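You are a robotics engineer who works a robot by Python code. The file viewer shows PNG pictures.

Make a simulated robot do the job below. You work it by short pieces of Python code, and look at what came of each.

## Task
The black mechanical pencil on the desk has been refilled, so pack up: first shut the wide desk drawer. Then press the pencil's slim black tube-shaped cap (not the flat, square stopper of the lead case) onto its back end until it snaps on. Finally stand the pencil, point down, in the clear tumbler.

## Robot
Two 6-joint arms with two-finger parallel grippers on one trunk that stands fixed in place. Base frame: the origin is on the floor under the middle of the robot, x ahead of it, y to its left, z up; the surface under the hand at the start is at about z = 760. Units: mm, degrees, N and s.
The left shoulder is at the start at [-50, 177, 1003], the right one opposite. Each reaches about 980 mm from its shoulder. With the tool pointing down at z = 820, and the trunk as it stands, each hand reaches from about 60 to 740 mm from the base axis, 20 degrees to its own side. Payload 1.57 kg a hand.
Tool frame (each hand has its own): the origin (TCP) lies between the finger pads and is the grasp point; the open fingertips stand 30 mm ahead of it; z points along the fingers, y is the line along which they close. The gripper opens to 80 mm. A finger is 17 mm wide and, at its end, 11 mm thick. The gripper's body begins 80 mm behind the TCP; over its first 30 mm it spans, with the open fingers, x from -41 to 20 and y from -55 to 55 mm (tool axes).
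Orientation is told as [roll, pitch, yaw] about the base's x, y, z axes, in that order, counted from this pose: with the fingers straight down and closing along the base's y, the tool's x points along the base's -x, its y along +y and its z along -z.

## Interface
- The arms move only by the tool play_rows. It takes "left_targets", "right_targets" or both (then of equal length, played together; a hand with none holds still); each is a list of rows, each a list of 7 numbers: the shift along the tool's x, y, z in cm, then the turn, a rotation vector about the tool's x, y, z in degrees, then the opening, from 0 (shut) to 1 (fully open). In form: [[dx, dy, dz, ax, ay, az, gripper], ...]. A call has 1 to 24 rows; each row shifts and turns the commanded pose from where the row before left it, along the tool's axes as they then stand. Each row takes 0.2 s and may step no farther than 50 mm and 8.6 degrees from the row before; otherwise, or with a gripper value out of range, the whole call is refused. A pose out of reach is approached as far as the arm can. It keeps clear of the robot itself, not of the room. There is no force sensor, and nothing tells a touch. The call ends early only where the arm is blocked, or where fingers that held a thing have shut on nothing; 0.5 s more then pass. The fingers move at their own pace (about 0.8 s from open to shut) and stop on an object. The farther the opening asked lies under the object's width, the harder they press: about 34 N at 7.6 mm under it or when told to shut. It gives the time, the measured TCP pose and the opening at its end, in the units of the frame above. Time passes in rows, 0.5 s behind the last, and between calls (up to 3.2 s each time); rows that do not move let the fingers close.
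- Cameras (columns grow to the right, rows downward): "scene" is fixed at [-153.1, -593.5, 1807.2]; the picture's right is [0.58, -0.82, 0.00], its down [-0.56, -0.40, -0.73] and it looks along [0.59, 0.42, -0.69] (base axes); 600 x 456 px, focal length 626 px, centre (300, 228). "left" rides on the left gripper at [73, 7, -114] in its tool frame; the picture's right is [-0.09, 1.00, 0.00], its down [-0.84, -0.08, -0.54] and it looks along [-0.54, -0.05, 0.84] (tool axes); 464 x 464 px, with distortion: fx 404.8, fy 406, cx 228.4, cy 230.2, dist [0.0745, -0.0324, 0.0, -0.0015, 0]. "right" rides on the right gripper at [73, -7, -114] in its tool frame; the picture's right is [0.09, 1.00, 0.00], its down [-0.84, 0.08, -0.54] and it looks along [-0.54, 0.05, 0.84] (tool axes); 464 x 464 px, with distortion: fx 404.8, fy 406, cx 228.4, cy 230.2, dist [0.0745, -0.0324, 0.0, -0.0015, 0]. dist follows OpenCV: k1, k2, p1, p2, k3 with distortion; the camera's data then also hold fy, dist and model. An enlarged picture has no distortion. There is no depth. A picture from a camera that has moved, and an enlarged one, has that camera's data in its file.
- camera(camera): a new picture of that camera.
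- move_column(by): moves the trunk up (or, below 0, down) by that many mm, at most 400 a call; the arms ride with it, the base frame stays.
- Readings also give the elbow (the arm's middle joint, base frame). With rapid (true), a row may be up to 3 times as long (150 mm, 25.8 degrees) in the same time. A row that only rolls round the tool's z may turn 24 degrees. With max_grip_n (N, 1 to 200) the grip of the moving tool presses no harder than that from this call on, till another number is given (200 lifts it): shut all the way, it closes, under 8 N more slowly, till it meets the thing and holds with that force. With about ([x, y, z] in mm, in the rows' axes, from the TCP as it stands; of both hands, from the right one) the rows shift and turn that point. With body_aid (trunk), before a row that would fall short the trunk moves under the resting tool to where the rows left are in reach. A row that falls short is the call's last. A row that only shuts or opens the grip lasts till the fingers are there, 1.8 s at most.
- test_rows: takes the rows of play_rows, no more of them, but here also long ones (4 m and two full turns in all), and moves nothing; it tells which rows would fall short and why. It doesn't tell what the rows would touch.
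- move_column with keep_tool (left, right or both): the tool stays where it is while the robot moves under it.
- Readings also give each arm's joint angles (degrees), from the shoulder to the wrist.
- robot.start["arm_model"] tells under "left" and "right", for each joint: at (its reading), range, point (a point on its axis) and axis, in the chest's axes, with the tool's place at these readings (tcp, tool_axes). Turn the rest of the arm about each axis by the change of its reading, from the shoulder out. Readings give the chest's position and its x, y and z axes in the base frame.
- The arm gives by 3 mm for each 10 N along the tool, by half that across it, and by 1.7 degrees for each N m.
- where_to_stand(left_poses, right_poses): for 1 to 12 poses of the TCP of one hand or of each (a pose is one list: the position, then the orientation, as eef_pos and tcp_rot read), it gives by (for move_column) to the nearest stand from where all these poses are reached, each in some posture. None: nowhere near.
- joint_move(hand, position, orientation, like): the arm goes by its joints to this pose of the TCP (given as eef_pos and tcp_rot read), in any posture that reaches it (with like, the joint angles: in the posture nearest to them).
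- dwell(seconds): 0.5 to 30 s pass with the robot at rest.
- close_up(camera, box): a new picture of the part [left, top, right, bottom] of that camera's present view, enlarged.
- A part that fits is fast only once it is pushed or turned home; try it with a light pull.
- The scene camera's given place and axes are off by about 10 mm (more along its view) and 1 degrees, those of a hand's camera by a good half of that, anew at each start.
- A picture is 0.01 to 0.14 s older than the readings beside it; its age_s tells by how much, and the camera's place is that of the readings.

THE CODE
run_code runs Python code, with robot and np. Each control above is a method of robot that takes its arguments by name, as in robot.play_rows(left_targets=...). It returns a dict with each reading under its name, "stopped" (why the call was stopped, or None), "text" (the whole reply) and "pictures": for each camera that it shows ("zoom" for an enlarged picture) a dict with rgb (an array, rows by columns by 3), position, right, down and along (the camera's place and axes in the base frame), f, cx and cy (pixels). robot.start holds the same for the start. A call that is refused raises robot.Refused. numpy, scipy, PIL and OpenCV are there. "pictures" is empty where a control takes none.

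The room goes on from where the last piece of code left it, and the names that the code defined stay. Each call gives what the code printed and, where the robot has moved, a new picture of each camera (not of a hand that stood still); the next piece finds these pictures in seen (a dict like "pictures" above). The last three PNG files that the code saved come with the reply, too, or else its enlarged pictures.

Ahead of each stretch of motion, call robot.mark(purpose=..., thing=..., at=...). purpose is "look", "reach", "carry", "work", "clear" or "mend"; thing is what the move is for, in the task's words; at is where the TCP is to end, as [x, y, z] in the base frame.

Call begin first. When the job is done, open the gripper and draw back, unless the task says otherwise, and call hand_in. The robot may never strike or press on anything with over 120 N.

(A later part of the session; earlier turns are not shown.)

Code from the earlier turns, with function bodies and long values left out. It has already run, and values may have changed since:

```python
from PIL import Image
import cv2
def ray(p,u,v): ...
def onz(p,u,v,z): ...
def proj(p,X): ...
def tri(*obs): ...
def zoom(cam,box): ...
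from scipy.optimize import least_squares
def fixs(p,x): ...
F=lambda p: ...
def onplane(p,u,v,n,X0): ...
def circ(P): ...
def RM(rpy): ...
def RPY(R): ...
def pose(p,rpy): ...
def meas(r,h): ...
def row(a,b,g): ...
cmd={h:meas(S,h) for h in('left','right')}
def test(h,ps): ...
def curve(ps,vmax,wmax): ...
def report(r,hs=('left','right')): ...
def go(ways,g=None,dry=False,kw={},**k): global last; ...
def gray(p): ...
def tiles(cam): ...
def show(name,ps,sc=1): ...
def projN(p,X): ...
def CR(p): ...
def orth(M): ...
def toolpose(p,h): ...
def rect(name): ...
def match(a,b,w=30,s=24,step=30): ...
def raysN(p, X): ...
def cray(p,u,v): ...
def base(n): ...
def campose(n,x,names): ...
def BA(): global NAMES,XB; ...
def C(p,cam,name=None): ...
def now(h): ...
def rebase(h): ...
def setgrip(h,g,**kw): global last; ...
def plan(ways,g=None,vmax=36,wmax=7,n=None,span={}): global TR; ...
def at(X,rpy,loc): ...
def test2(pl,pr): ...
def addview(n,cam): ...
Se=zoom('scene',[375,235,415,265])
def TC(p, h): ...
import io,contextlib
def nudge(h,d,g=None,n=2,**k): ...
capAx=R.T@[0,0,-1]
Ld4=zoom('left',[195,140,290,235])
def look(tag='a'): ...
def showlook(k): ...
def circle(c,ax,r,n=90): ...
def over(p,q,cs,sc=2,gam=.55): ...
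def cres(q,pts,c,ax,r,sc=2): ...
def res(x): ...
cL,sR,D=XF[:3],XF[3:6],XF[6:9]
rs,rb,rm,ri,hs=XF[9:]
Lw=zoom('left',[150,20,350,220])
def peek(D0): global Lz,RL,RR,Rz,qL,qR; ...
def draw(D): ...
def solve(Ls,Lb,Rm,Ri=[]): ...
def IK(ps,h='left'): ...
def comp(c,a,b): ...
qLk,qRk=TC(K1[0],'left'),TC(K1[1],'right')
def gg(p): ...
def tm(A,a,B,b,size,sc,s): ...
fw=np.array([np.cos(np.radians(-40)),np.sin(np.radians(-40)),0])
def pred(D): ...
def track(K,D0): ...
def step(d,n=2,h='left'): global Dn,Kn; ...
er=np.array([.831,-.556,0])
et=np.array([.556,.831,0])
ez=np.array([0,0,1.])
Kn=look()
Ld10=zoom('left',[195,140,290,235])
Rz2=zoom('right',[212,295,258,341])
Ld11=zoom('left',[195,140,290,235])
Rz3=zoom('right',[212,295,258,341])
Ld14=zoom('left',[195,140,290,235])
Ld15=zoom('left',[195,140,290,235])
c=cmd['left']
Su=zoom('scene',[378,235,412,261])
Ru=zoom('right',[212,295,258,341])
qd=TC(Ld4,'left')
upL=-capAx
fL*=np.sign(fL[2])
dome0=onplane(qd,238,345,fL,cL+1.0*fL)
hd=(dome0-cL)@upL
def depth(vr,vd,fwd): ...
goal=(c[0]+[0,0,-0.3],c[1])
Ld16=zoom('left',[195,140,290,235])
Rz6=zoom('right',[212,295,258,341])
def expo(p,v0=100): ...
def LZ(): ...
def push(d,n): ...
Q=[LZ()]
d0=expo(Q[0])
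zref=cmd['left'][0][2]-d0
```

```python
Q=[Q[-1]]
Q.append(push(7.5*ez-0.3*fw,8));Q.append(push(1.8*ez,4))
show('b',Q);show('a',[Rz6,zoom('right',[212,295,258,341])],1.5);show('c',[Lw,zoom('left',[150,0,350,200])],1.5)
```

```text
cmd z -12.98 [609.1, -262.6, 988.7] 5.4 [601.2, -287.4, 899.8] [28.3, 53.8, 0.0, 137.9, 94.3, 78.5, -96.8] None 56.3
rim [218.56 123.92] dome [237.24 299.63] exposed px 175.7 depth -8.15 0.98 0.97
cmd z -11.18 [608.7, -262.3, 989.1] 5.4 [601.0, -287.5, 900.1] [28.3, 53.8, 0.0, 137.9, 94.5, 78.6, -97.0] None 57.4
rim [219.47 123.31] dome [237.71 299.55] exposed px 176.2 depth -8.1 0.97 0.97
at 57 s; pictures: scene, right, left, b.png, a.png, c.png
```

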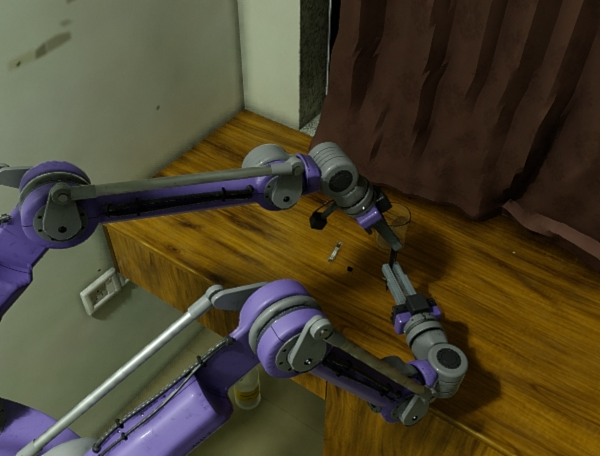

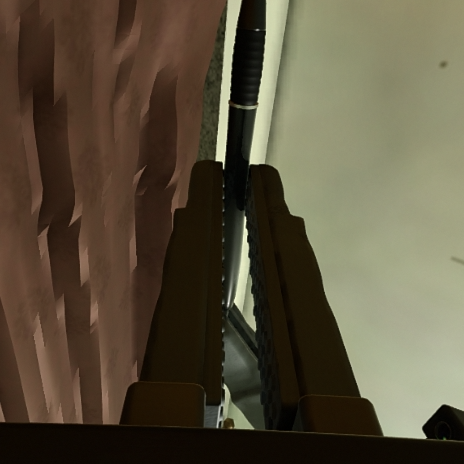

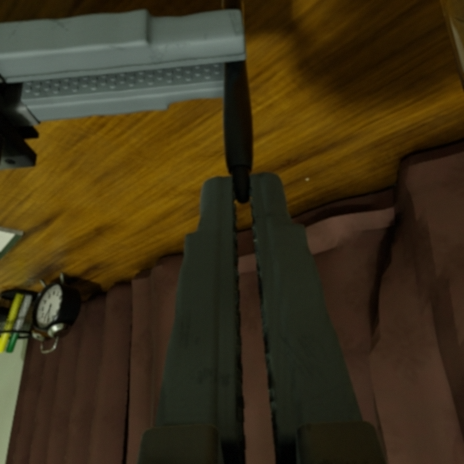

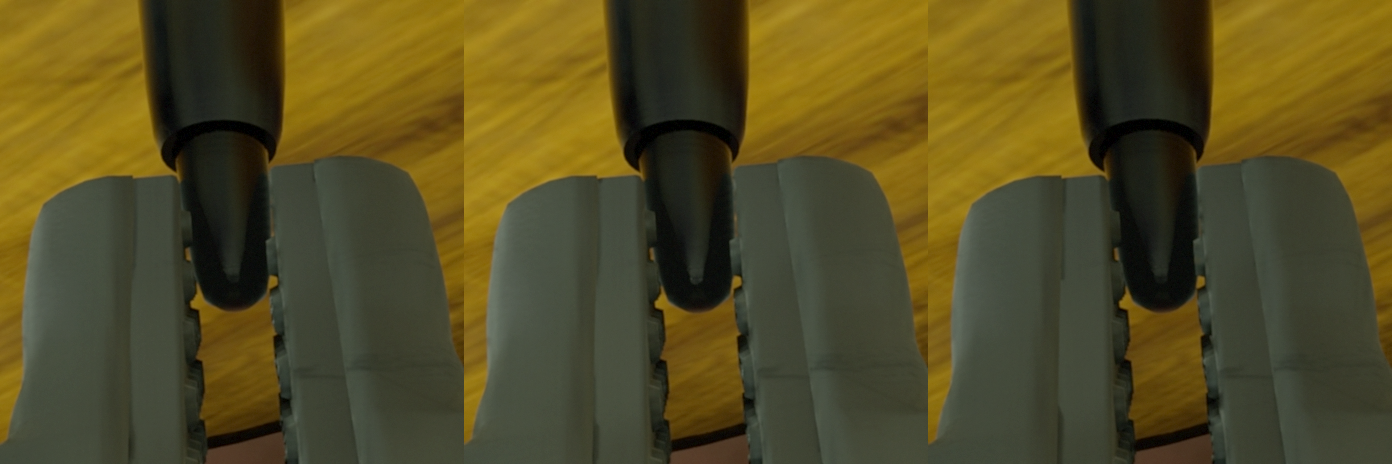

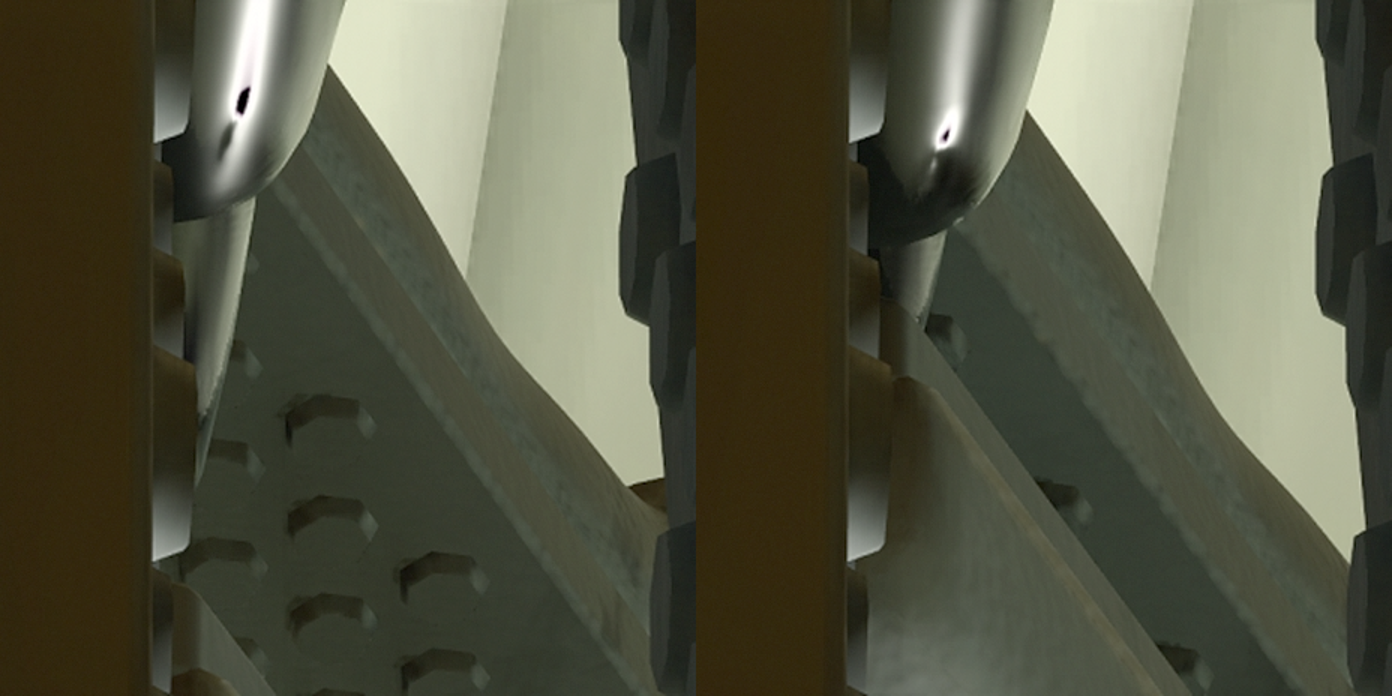

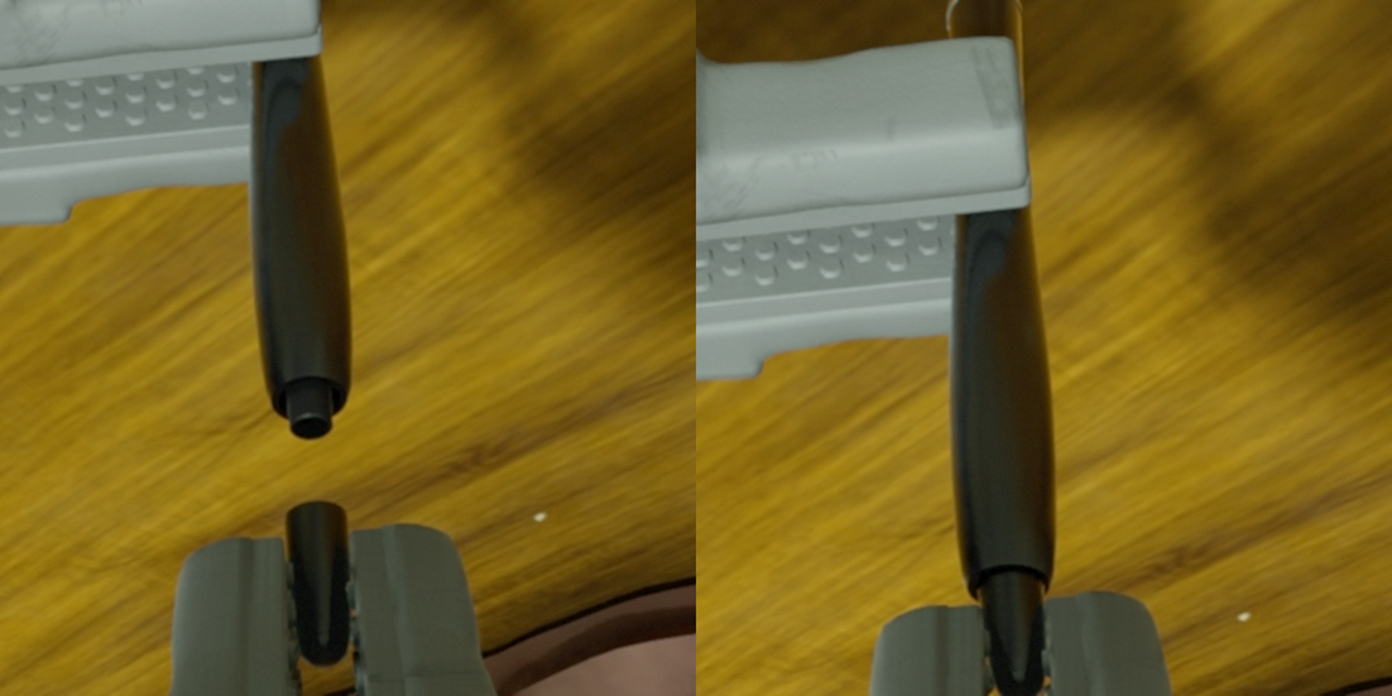

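```python
W0=zoom('right',[405,25,464,100])
def wall():
    w=zoom('right',[405,25,464,100]);g=cv2.GaussianBlur(gray(w),(0,0),6)[60:400,60:400];g=g-cv2.GaussianBlur(g,(0,0),40);m=np.clip(-g-0.5*(-g).max(),0,None);yy,xx=np.mgrid[:340,:340]
    print('wall',round(float((m*xx).sum()/m.sum()),1),round(float((m*yy).sum()/m.sum()),1))
wall();Q=[Q[-1]]
robot.mark(purpose='work',thing="pencil's cap",at=[609,-262,991])
for dz in(1.6,0.8,0.8,0.7):
    Q.append(push(dz*ez,3));wall()
    with contextlib.redirect_stdout(io.StringIO()): dd=expo(Q[-1])
    if dd>-7.7:break
show('b',Q[-4:])
```

```text
wall 261.9 183.8
cmd z -9.58 [609.2, -261.6, 989.8] 5.4 [600.9, -287.7, 900.3] [28.4, 53.9, 0.0, 138.0, 94.6, 78.6, -96.9] None 58.1
rim [218.57 114.14] dome [238.04 299.47] exposed px 185.3 depth -7.29 0.98 0.97
wall 267.3 176.5
at 58 s; pictures: scene, b.png
```

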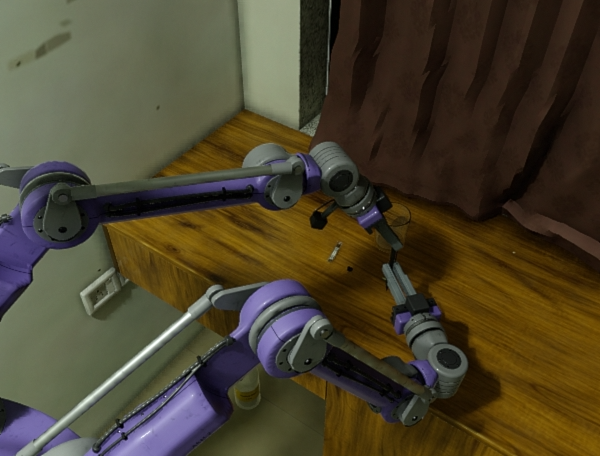

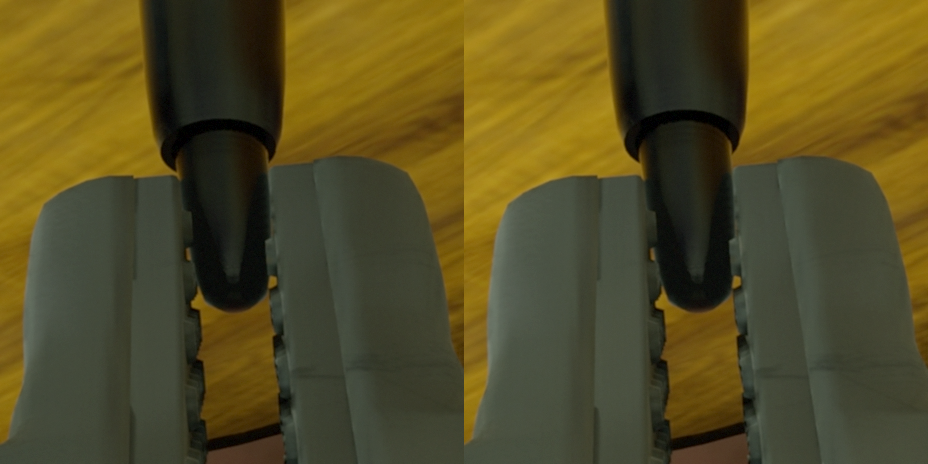

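```python
for dz in(1.0,0.8,0.6,0.6):
    Q.append(push(dz*ez,2));wall()
    with contextlib.redirect_stdout(io.StringIO()): dd=expo(Q[-1])
    if dd>-5.8:break
show('b',Q[-4:])
```

```text
cmd z -8.58 [608.0, -262.7, 991.4] 5.4 [601.2, -287.6, 900.3] [28.3, 53.9, 0.0, 138.0, 94.6, 78.6, -96.9] None 58.8
rim [217.97 106.75] dome [237.59 299.51] exposed px 192.8 depth -6.63 0.98 0.97
wall 268.7 177.4
cmd z -7.78 [608.0, -262.7, 991.5] 5.4 [602.1, -288.0, 900.3] [28.3, 53.9, 0.0, 138.0, 94.6, 78.6, -96.8] None 59.3
rim [217.76 105.97] dome [237.45 299.67] exposed px 193.7 depth -6.54 0.98 0.97
wall 269.0 176.4
cmd z -7.18 [608.5, -263.6, 991.5] 5.4 [601.9, -288.1, 900.5] [28.4, 53.9, 0.0, 138.0, 94.6, 78.6, -96.9] None 59.8
rim [217.18  97.87] dome [238.01 299.47] exposed px 201.6 depth -5.83 0.99 0.97
wall 268.8 172.4
cmd z -6.58 [608.6, -263.4, 991.4] 5.4 [601.9, -288.2, 900.7] [28.4, 53.9, 0.0, 138.0, 94.7, 78.6, -96.9] None 60.4
rim [216.57  94.52] dome [237.95 299.41] exposed px 204.9 depth -5.53 0.98 0.97
wall 269.8 167.8
at 60 s; pictures: scene, right, b.png
```

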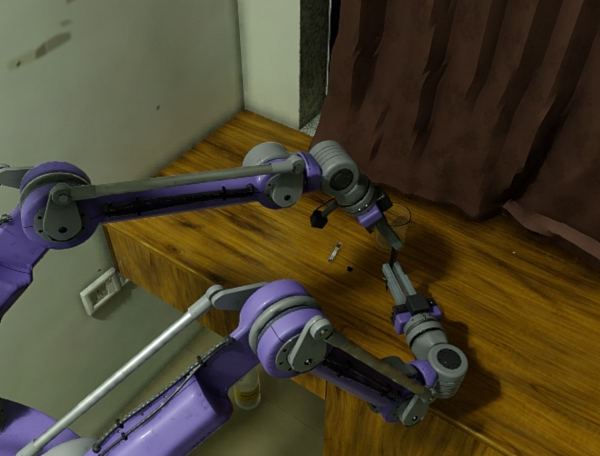

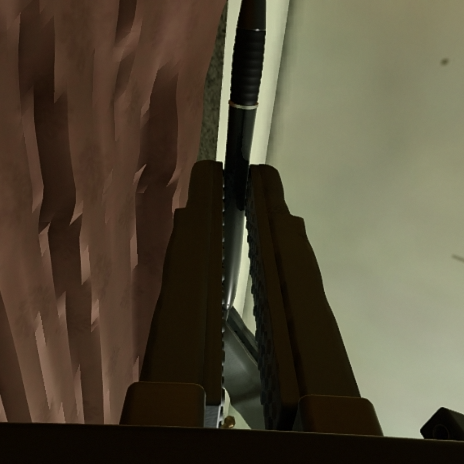

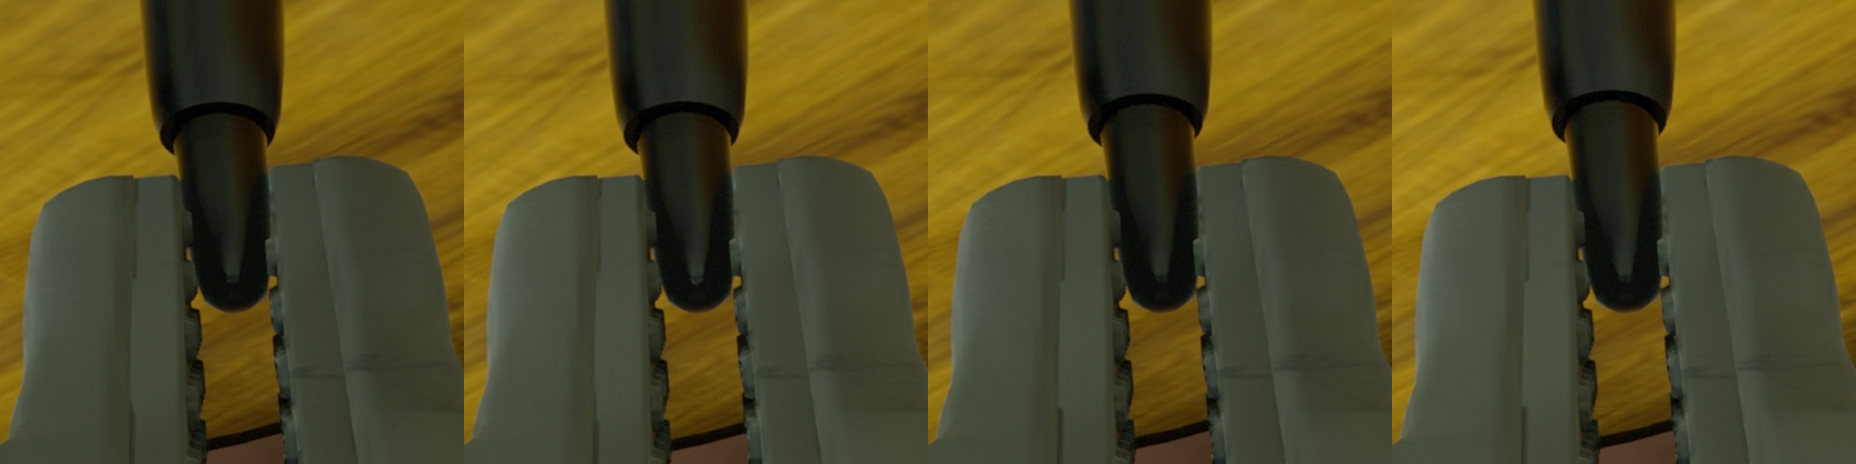

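```python
Q=[Q[-1]]
Q.append(push(0.8*ez,2));wall()
show('b',Q)
```

```text
cmd z -5.78 [608.6, -263.4, 991.4] 5.4 [601.9, -288.2, 900.7] [28.4, 53.9, 0.0, 138.0, 94.7, 78.6, -96.9] None 60.9
rim [216.58  94.55] dome [238.02 299.42] exposed px 204.9 depth -5.54 0.98 0.97
wall 270.0 167.4
at 61 s; pictures: scene, b.png
```

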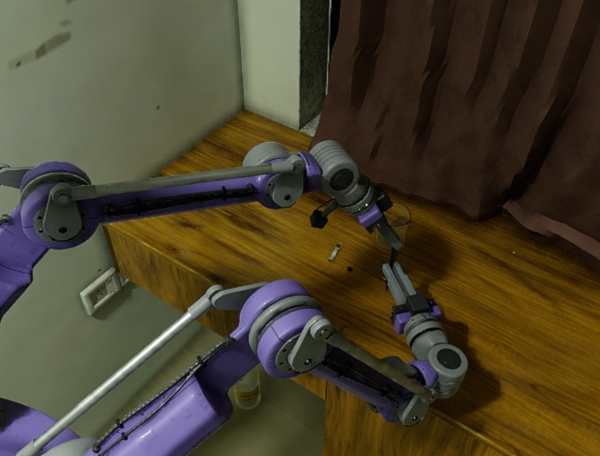

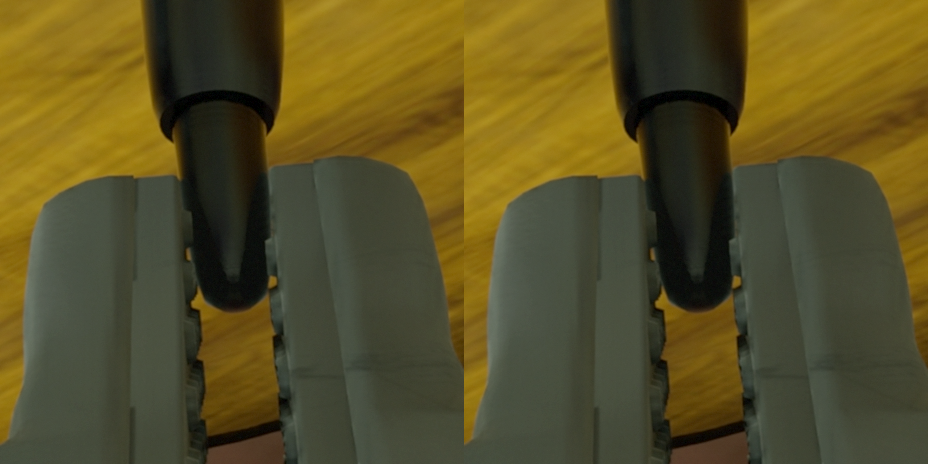

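```python
Q.append(push(0.45*ez,2));wall()
show('b',Q)
```

```text
cmd z -5.33 [609.0, -261.7, 994.9] 5.4 [602.1, -287.9, 900.7] [28.3, 53.8, 0.0, 138.0, 94.7, 78.6, -97.0] None 62.4
rim [213.07  67.82] dome [237.83 299.35] exposed px 231.5 depth -3.11 0.92 0.97
wall 270.6 171.5
at 62 s; pictures: scene, b.png
```

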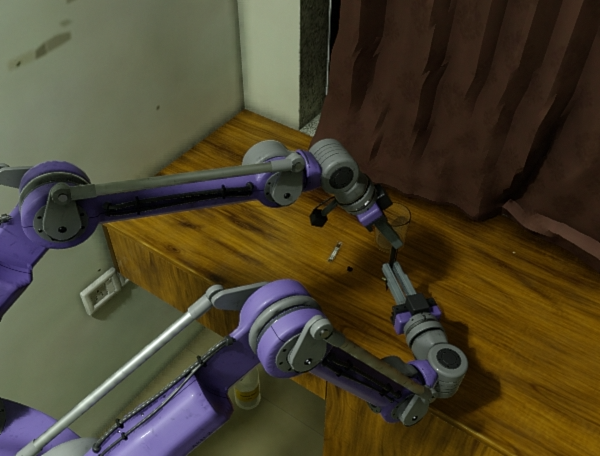

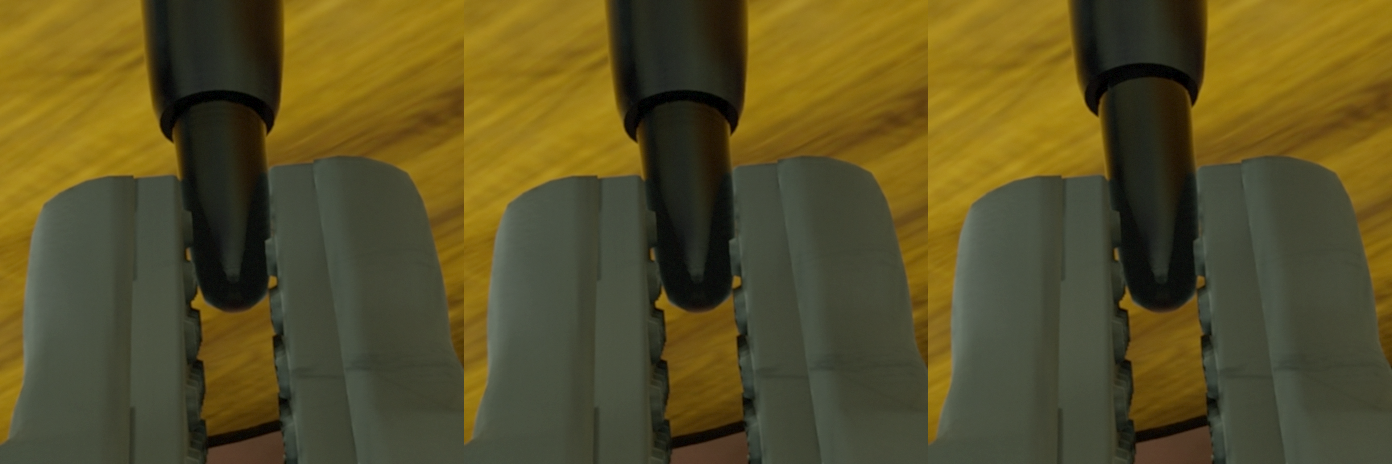

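```python
robot.mark(purpose='mend',thing="pencil's cap",at=[609,-262,1002])
with contextlib.redirect_stdout(io.StringIO()): r=nudge('left',8*ez,n=4)
print(r['left_eef_pos'],r['left_tcp_rot'],r['right_eef_pos']);wall()
Rz=zoom('right',[212,295,258,341]);Lz=zoom('left',[217,126,267,176]);KA=look()
Image.fromarray(np.hstack([over(Lz,None,[]),over(Rz,None,[])])).save('a.png')
Lw2=zoom('left',[150,20,350,220]);Lw3=LZ()
Image.fromarray(np.hstack([over(Lw2,None,[]),over(Lw3,None,[])])).save('b.png')
Image.fromarray(np.hstack([over(KA[0],None,[]),over(KA[1],None,[])])).save('c.png')
```

```text
[608.5, -261.9, 1000.6] [-0.2, -33.0, -40.0] [601.8, -288.3, 900.8]
wall 273.5 163.2
at 64 s; pictures: scene, right, left, a.png, b.png, c.png
```

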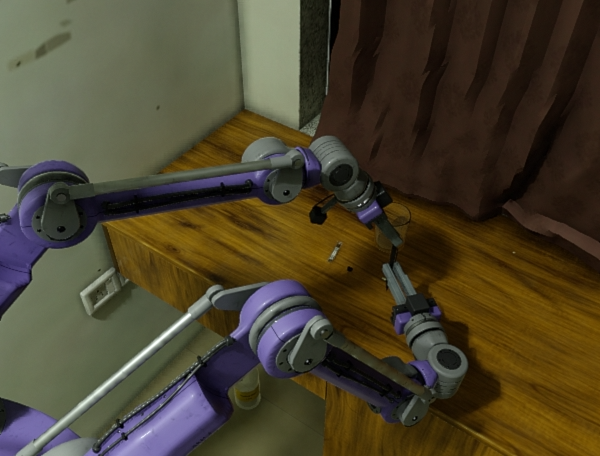

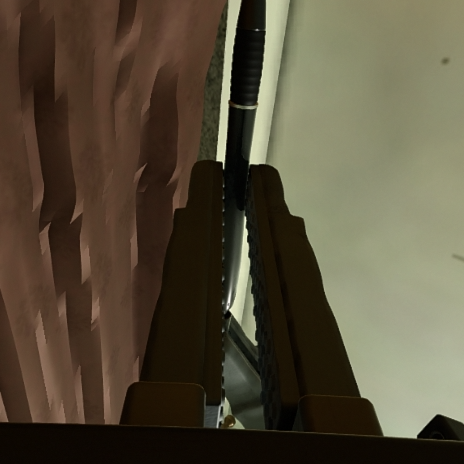

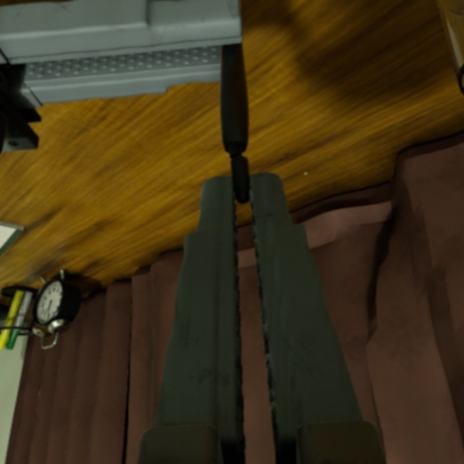

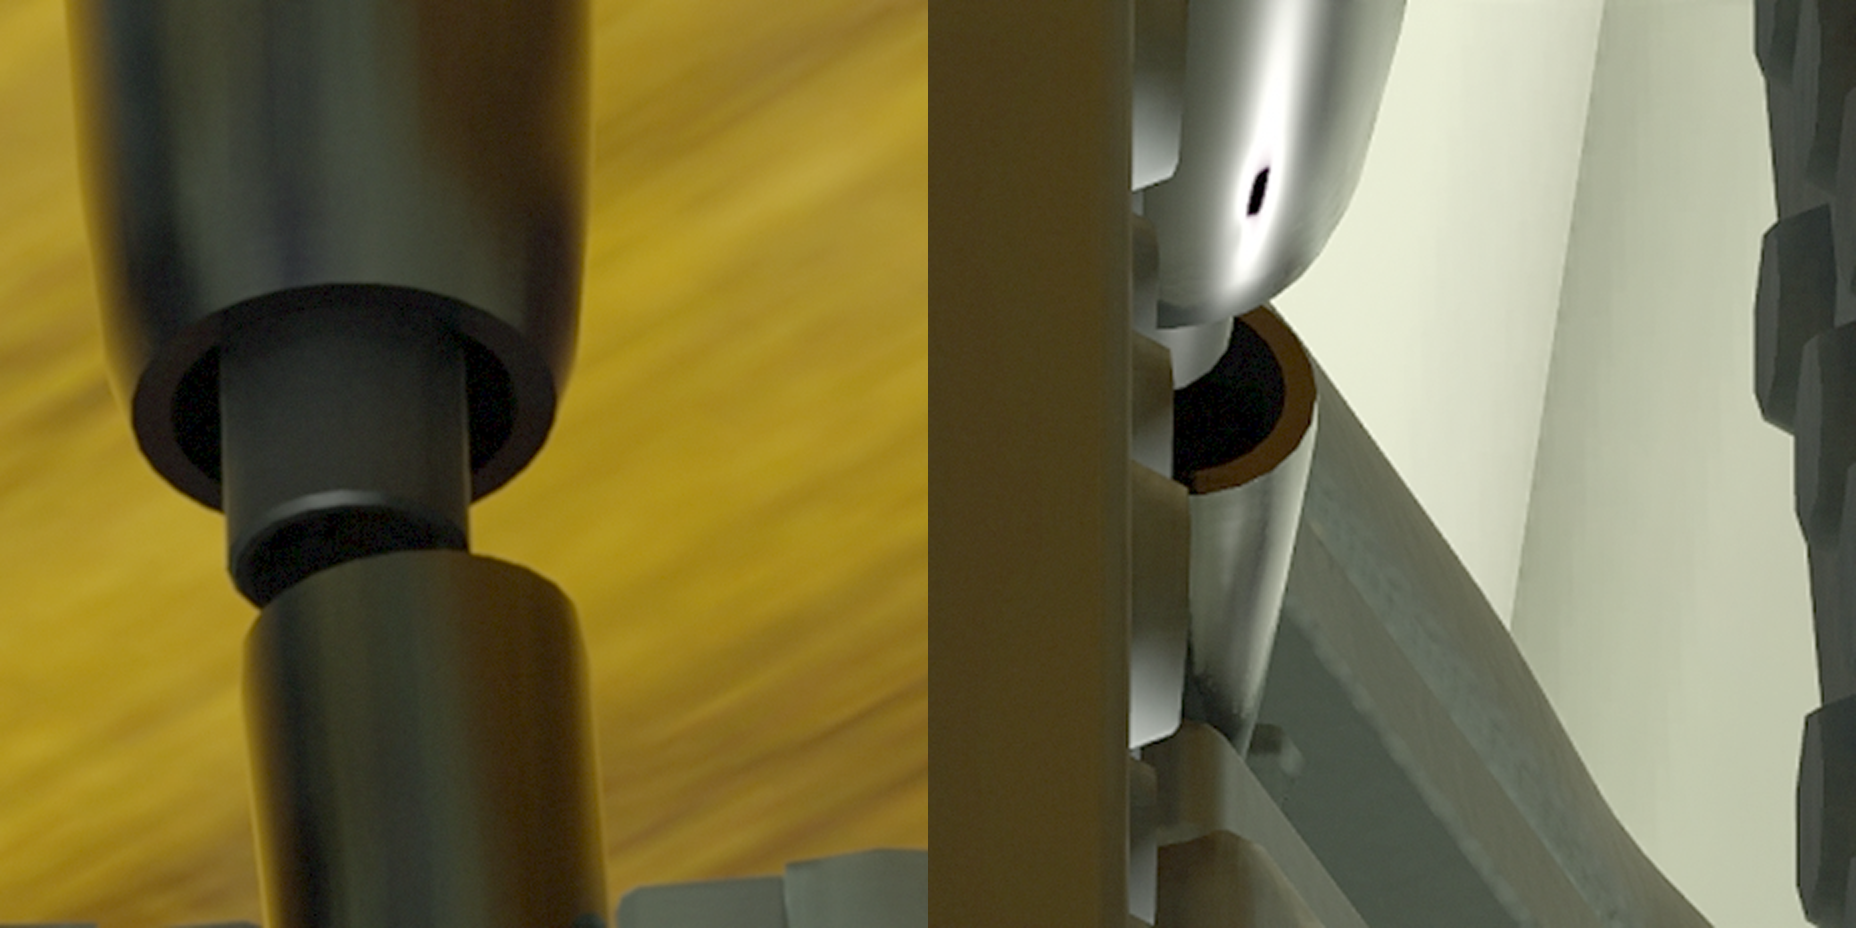

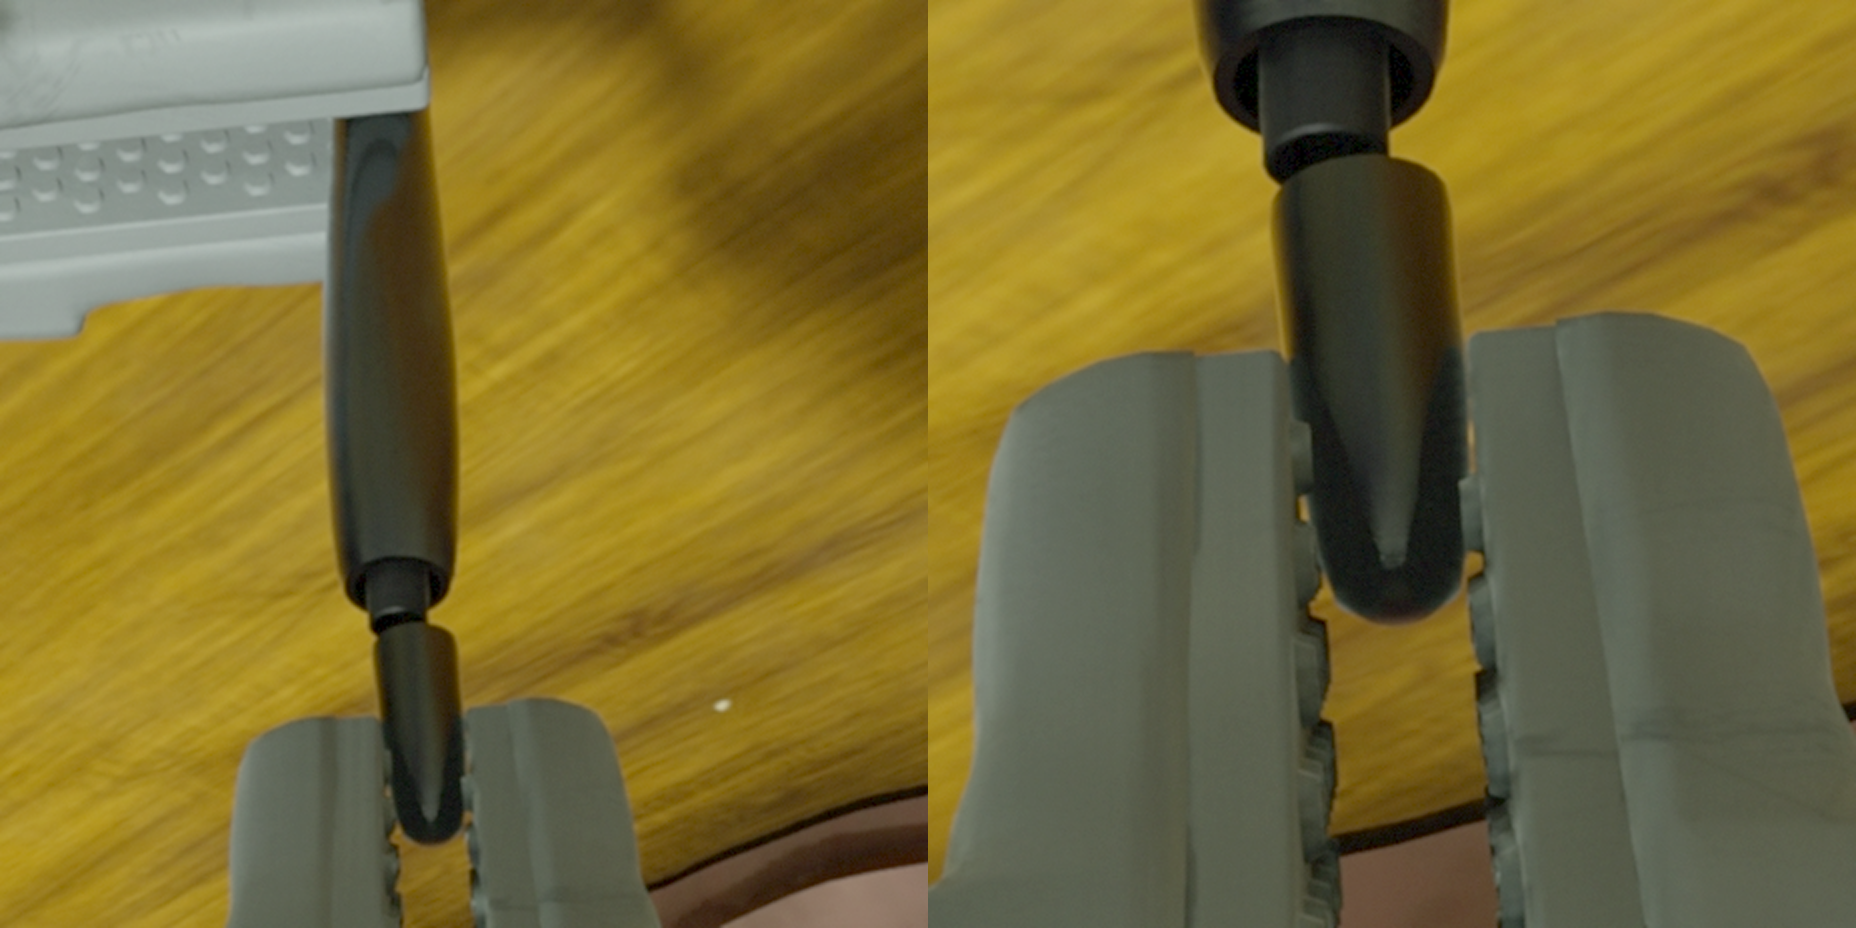

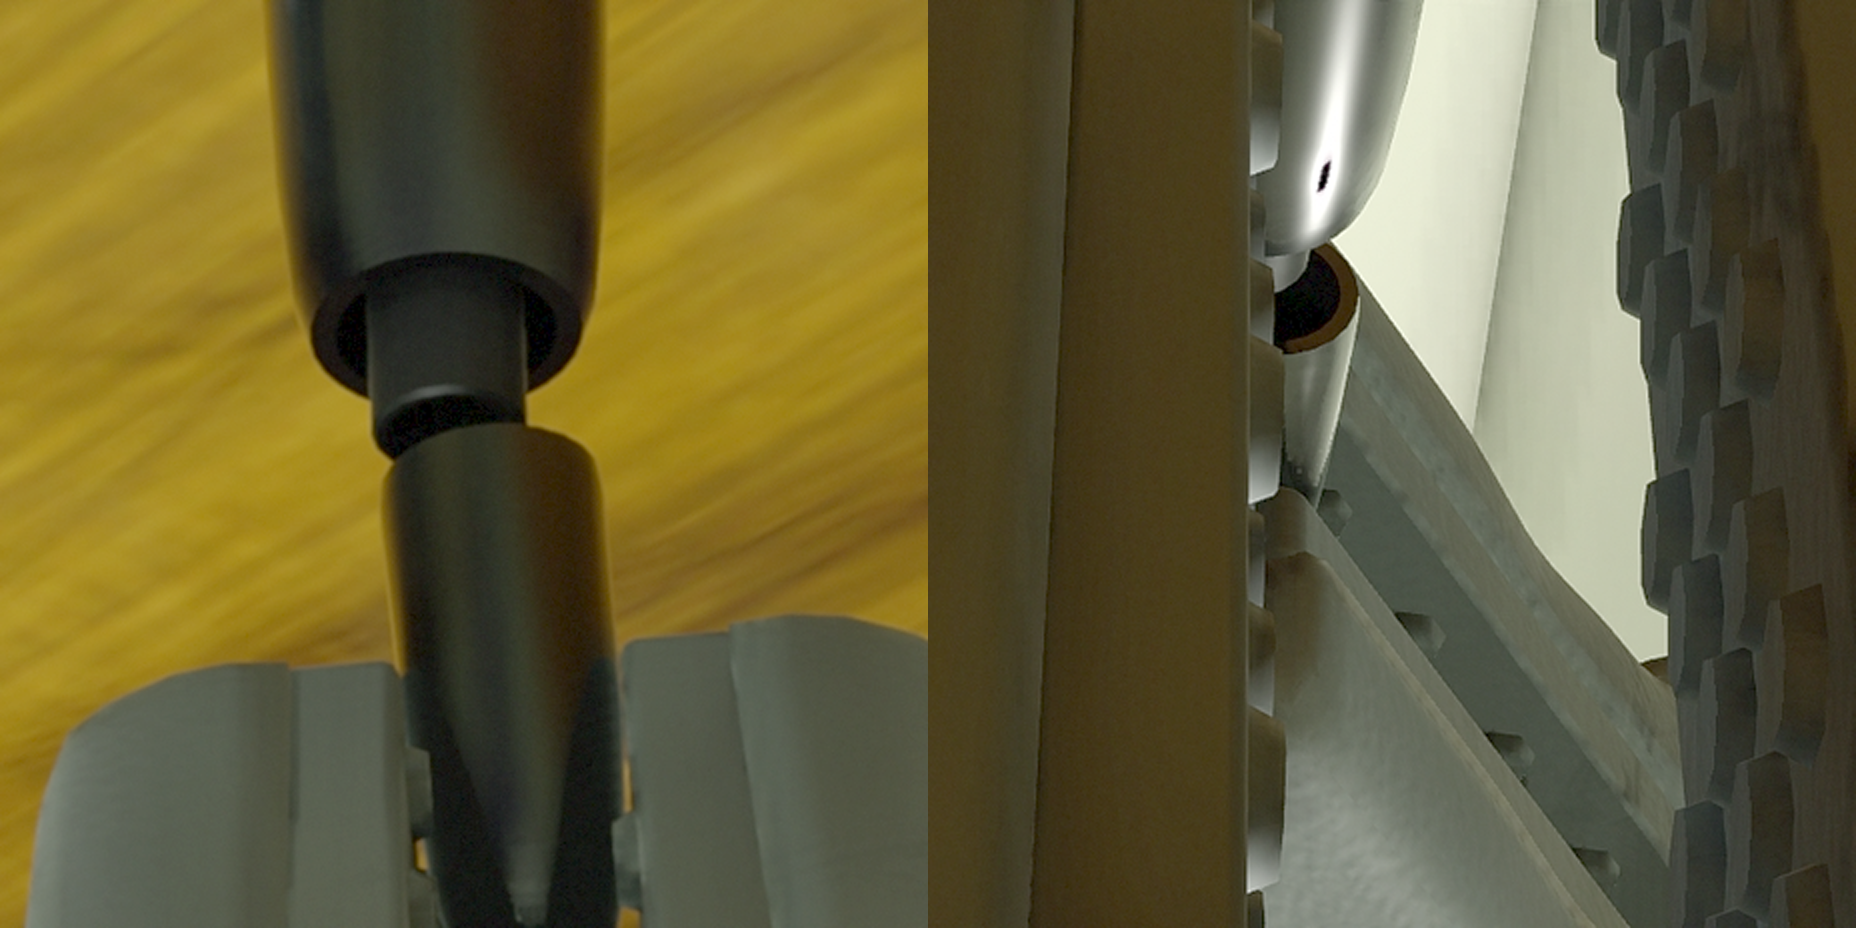

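```python
Ls=[(228,568),(240,595),(255,606),(350,491),(280,510),(420,502),(468,548)]
Lb=[(132,425),(155,473),(215,511),(480,497),(537,450),(556,400),(535,342),(460,297),(360,283),(260,298),(170,348)]
Lm=[(255,615),(275,594),(340,561),(420,549),(490,556),(555,584),(575,610)]
Rb_=[(230,328),(265,326),(305,317),(340,301),(380,272)];Rs=[(248,390),(280,372),(298,350)]
Rm=[(345,313),(378,350),(388,385),(378,432),(345,472),(300,490),(268,494)]
Ri=[(315,320),(345,352),(357,390),(340,430),(300,460),(255,472)]
qL,qR=TC(Lz,'left'),TC(Rz,'right');RL,RR=toolpose(Lz,'left')[1],toolpose(Rz,'right')[1]
uR=np.array([-1,0,-0.02]);uR/=np.linalg.norm(uR);cL_old=cL.copy()
def res(x):
    cL,sR,D=x[:3],x[3:6],x[6:9];h=hs;uW=RR@uR;uL=RL.T@uW;aR=RR.T@RL@capAx
    sL=cL-RL.T@D;mR=sR+RR.T@D
    return np.r_[cres(qL,Ls,sL,uL,rs),cres(qL,Lb,sL-h*uL,uL,rb),cres(qL,Lm,cL,capAx,rm),cres(qR,Rb_,sR-h*uR,uR,rb),cres(qR,Rs,sR,uR,rs),cres(qR,Rm,mR,aR,rm),cres(qR,Ri,mR,aR,ri)]/0.04
x0=np.r_[cL+3.3*capAx-1.0*fL,-61.3,0,24.3,0,0,3]
s=least_squares(lambda x:np.r_[res(x),(x[:6]-x0[:6])/0.8],x0);print(s.x,res(s.x).std())
def depth(vr,vd,fwd):
    a=onplane(qd,221,vr,fL,cL_old-(4.2+fwd)*fL);b=onplane(qd,237,vd,fL,cL_old+(1.0-fwd)*fL);return round(float((b-a)@upL-hd-hs),2)
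cL,sR,D1=s.x[:3],s.x[3:6],s.x[6:9];K1=KA;RL1,RR1=RL,RR
mR1=sR+RR1.T@D1;yLR=RR1.T@RL1[:,1]
studW=[RR1@(onplane(qRk,(u-928)/2,v/2,yLR,mR1+3.2*yLR)-mR1) for u,v in[(1424,630),(1512,749)]]
Dn=track(KA,D1);print(Dn@er,Dn@et)
```

```text
[ 11.22  -0.2   36.07 -60.8    0.09  23.71  -0.23   1.63   2.99] 0.9873334102233081
D [-0.24  1.64  3.  ] res px [-0.06  0.09 -0.05  0.07 -0.02  0.05] ncc [1.0, 1.0, 1.0]
-1.1164405247492264 1.2313453977892597
at 64 s; pictures: none, as the robot has not moved
```

```python
robot.mark(purpose='work',thing="pencil's cap",at=[608.7,-263.5,988])
step(0.8*er-0.85*et-1.6*ez,3);print(Dn@er,Dn@et)
show('a',Kn[:2],1.3)
```

```text
[609.1, -261.8, 999.3] [-0.2, -33.0, -40.0] [-33.9, 42.4, 0.0, 89.7, -0.1, 50.9, -7.5] 5.5 8.7 64.8 None
D [0.87 0.69 2.03] res px [ 0.25 -0.36  0.11 -0.28  0.19 -0.22] ncc [1.0, 0.97, 0.98]
cmd [ 0.19 -1.15 -1.6 ] got [ 1.11 -0.95 -0.97]
0.3397282461230753 1.0583069133644833
at 65 s; pictures: scene, a.png
```

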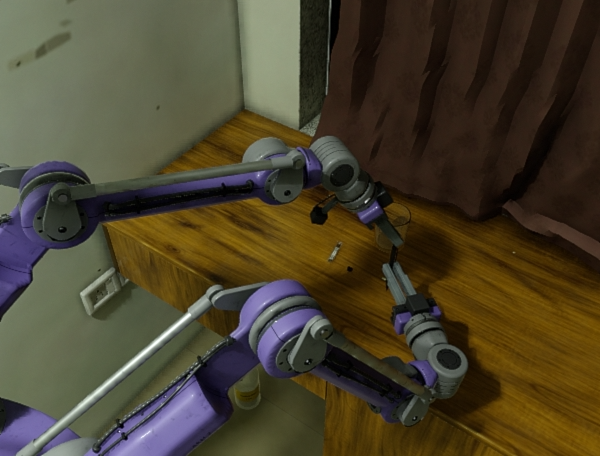

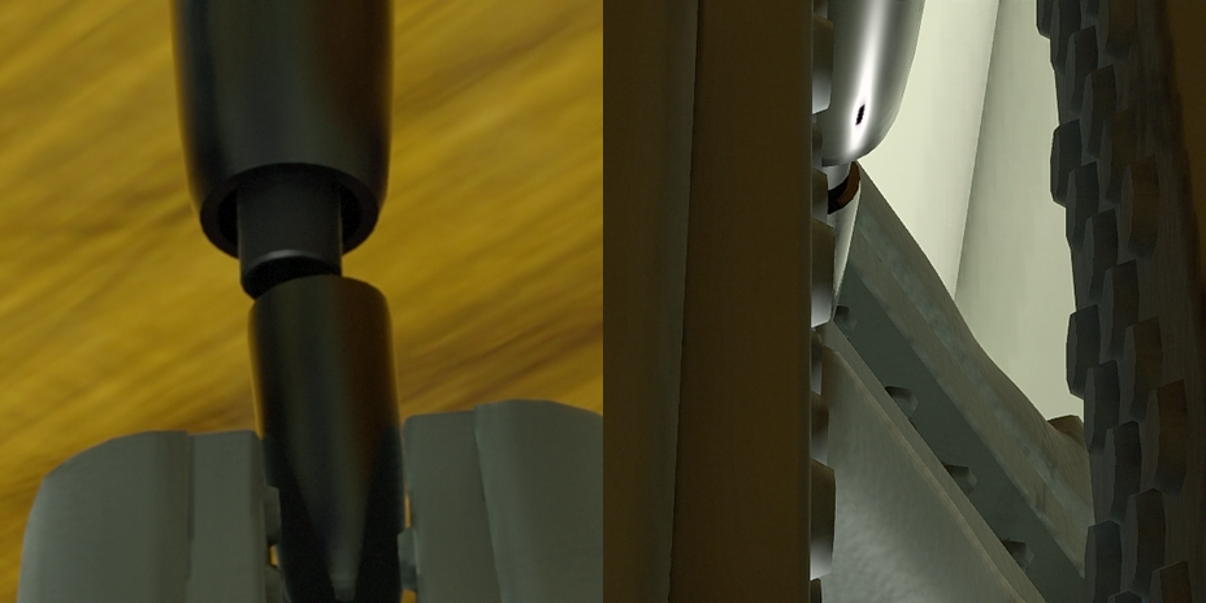

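```python
c0=cmd['left']
with contextlib.redirect_stdout(io.StringIO()): go({'left':[(c0[0]-0.75*et-1.2*ez,c0[1]),(c0[0]-0.8*et-2.8*ez,c0[1])]},n=4)
Kn=look();Dn=track(Kn,[0,0,-.5]);print(Dn@er,Dn@et)
show('a',Kn[:2],1.3)
```

```text
D [ 0.44 -0.85 -0.15] res px [ 0.64 -0.86  0.71 -0.12 -0.   -1.09] ncc [0.99, 0.97, 0.99]
0.8436492134160618 -0.46161166021221417
at 66 s; pictures: scene, right, a.png
```

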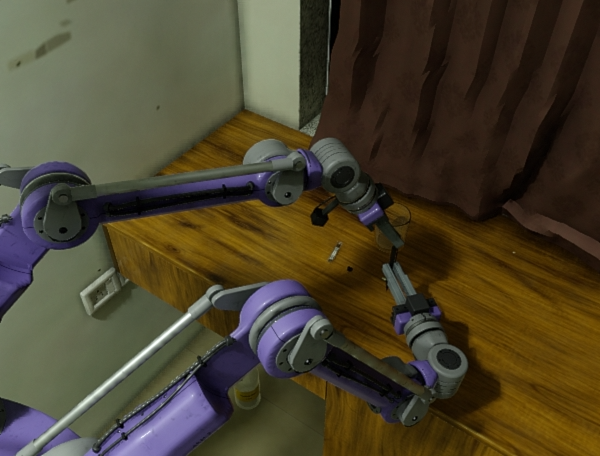

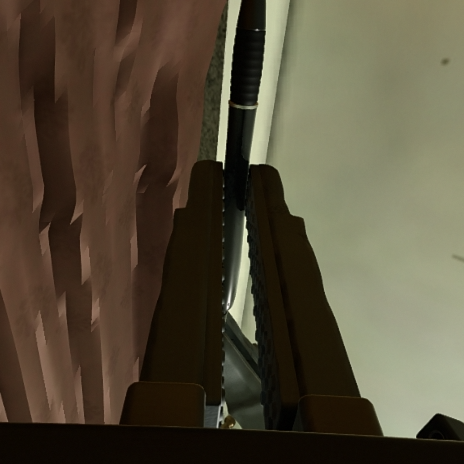

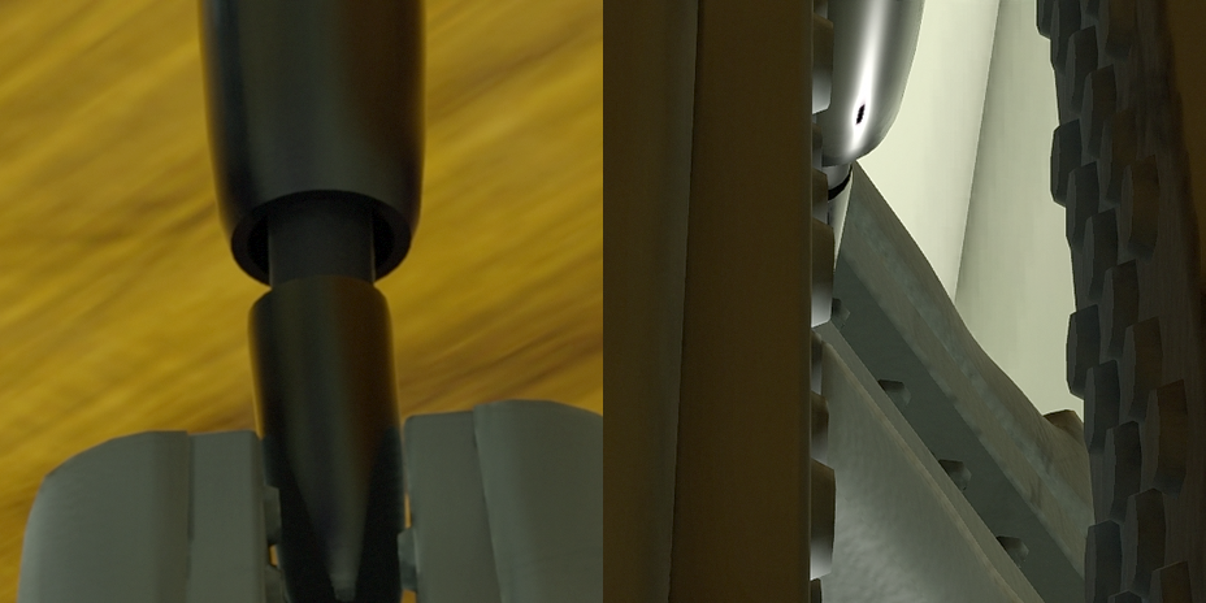

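```python
step(-0.6*er+0.25*et-1.0*ez,3);print(Dn@er,Dn@et);wall()
show('a',Kn[:2],1.3)
```

```text
[607.6, -263.4, 994.8] [-0.1, -33.0, -40.0] [-34.0, 42.6, 0.0, 90.4, -0.2, 50.9, -7.4] 5.5 8.7 66.5 None
D [ 0.06 -0.38 -2.76] res px [ 1.11 -1.57  0.74 -1.13  0.52 -1.04] ncc [0.98, 0.98, 0.98]
cmd [-0.36  0.54 -1.  ] got [-0.38  0.48 -2.61]
0.2587742318532501 -0.27914366126852597
wall 276.0 164.6
at 67 s; pictures: scene, right, a.png
```

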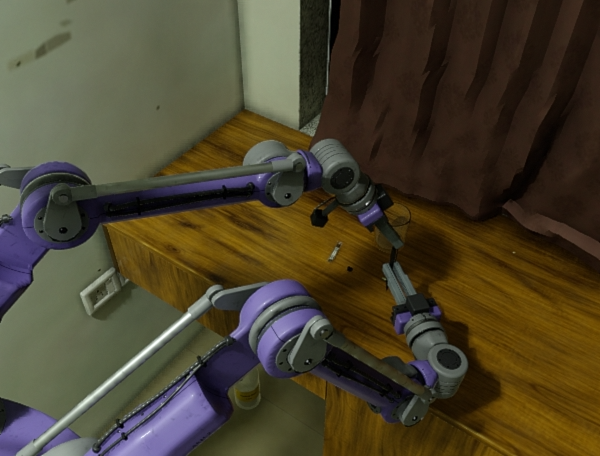

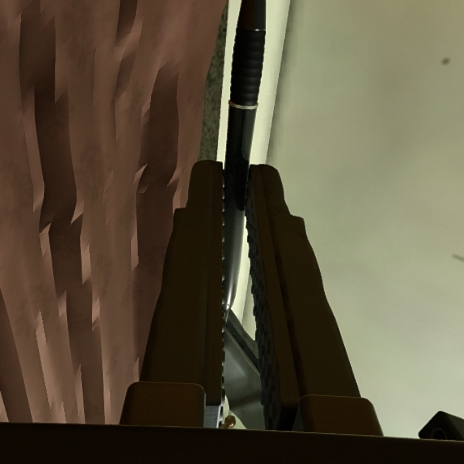

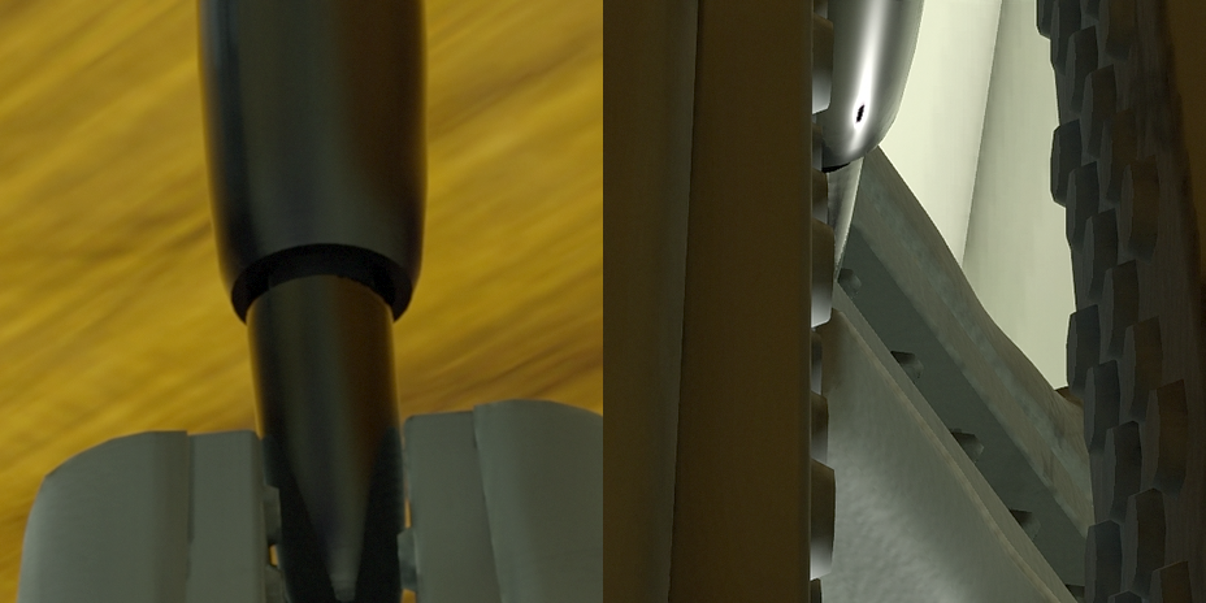

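```python
zref=cmd['left'][0][2]+2.3
Q=[push(-5.5*ez+0.2*et,5)];wall()
Q.append(push(-6.7*ez+0.3*fw,5));wall()
show('b',Q,1.3)
```

```text
cmd z -7.8 [607.6, -262.7, 991.0] 5.4 [600.8, -288.3, 899.8] [28.4, 53.9, 0.0, 138.0, 94.7, 78.6, -96.9] None 67.6
rim [217.23  84.32] dome [237.57 299.32] exposed px 215.0 depth -4.62 0.91 0.97
wall 271.9 171.0
cmd z -14.5 [608.5, -262.9, 986.8] 5.4 [601.1, -289.1, 898.9] [28.4, 54.0, 0.0, 138.1, 94.5, 78.5, -96.7] None 68.9
rim [219.77 124.12] dome [237.89 299.56] exposed px 175.4 depth -8.17 0.98 0.97
wall 272.2 183.7
at 69 s; pictures: scene, right, left, b.png
```

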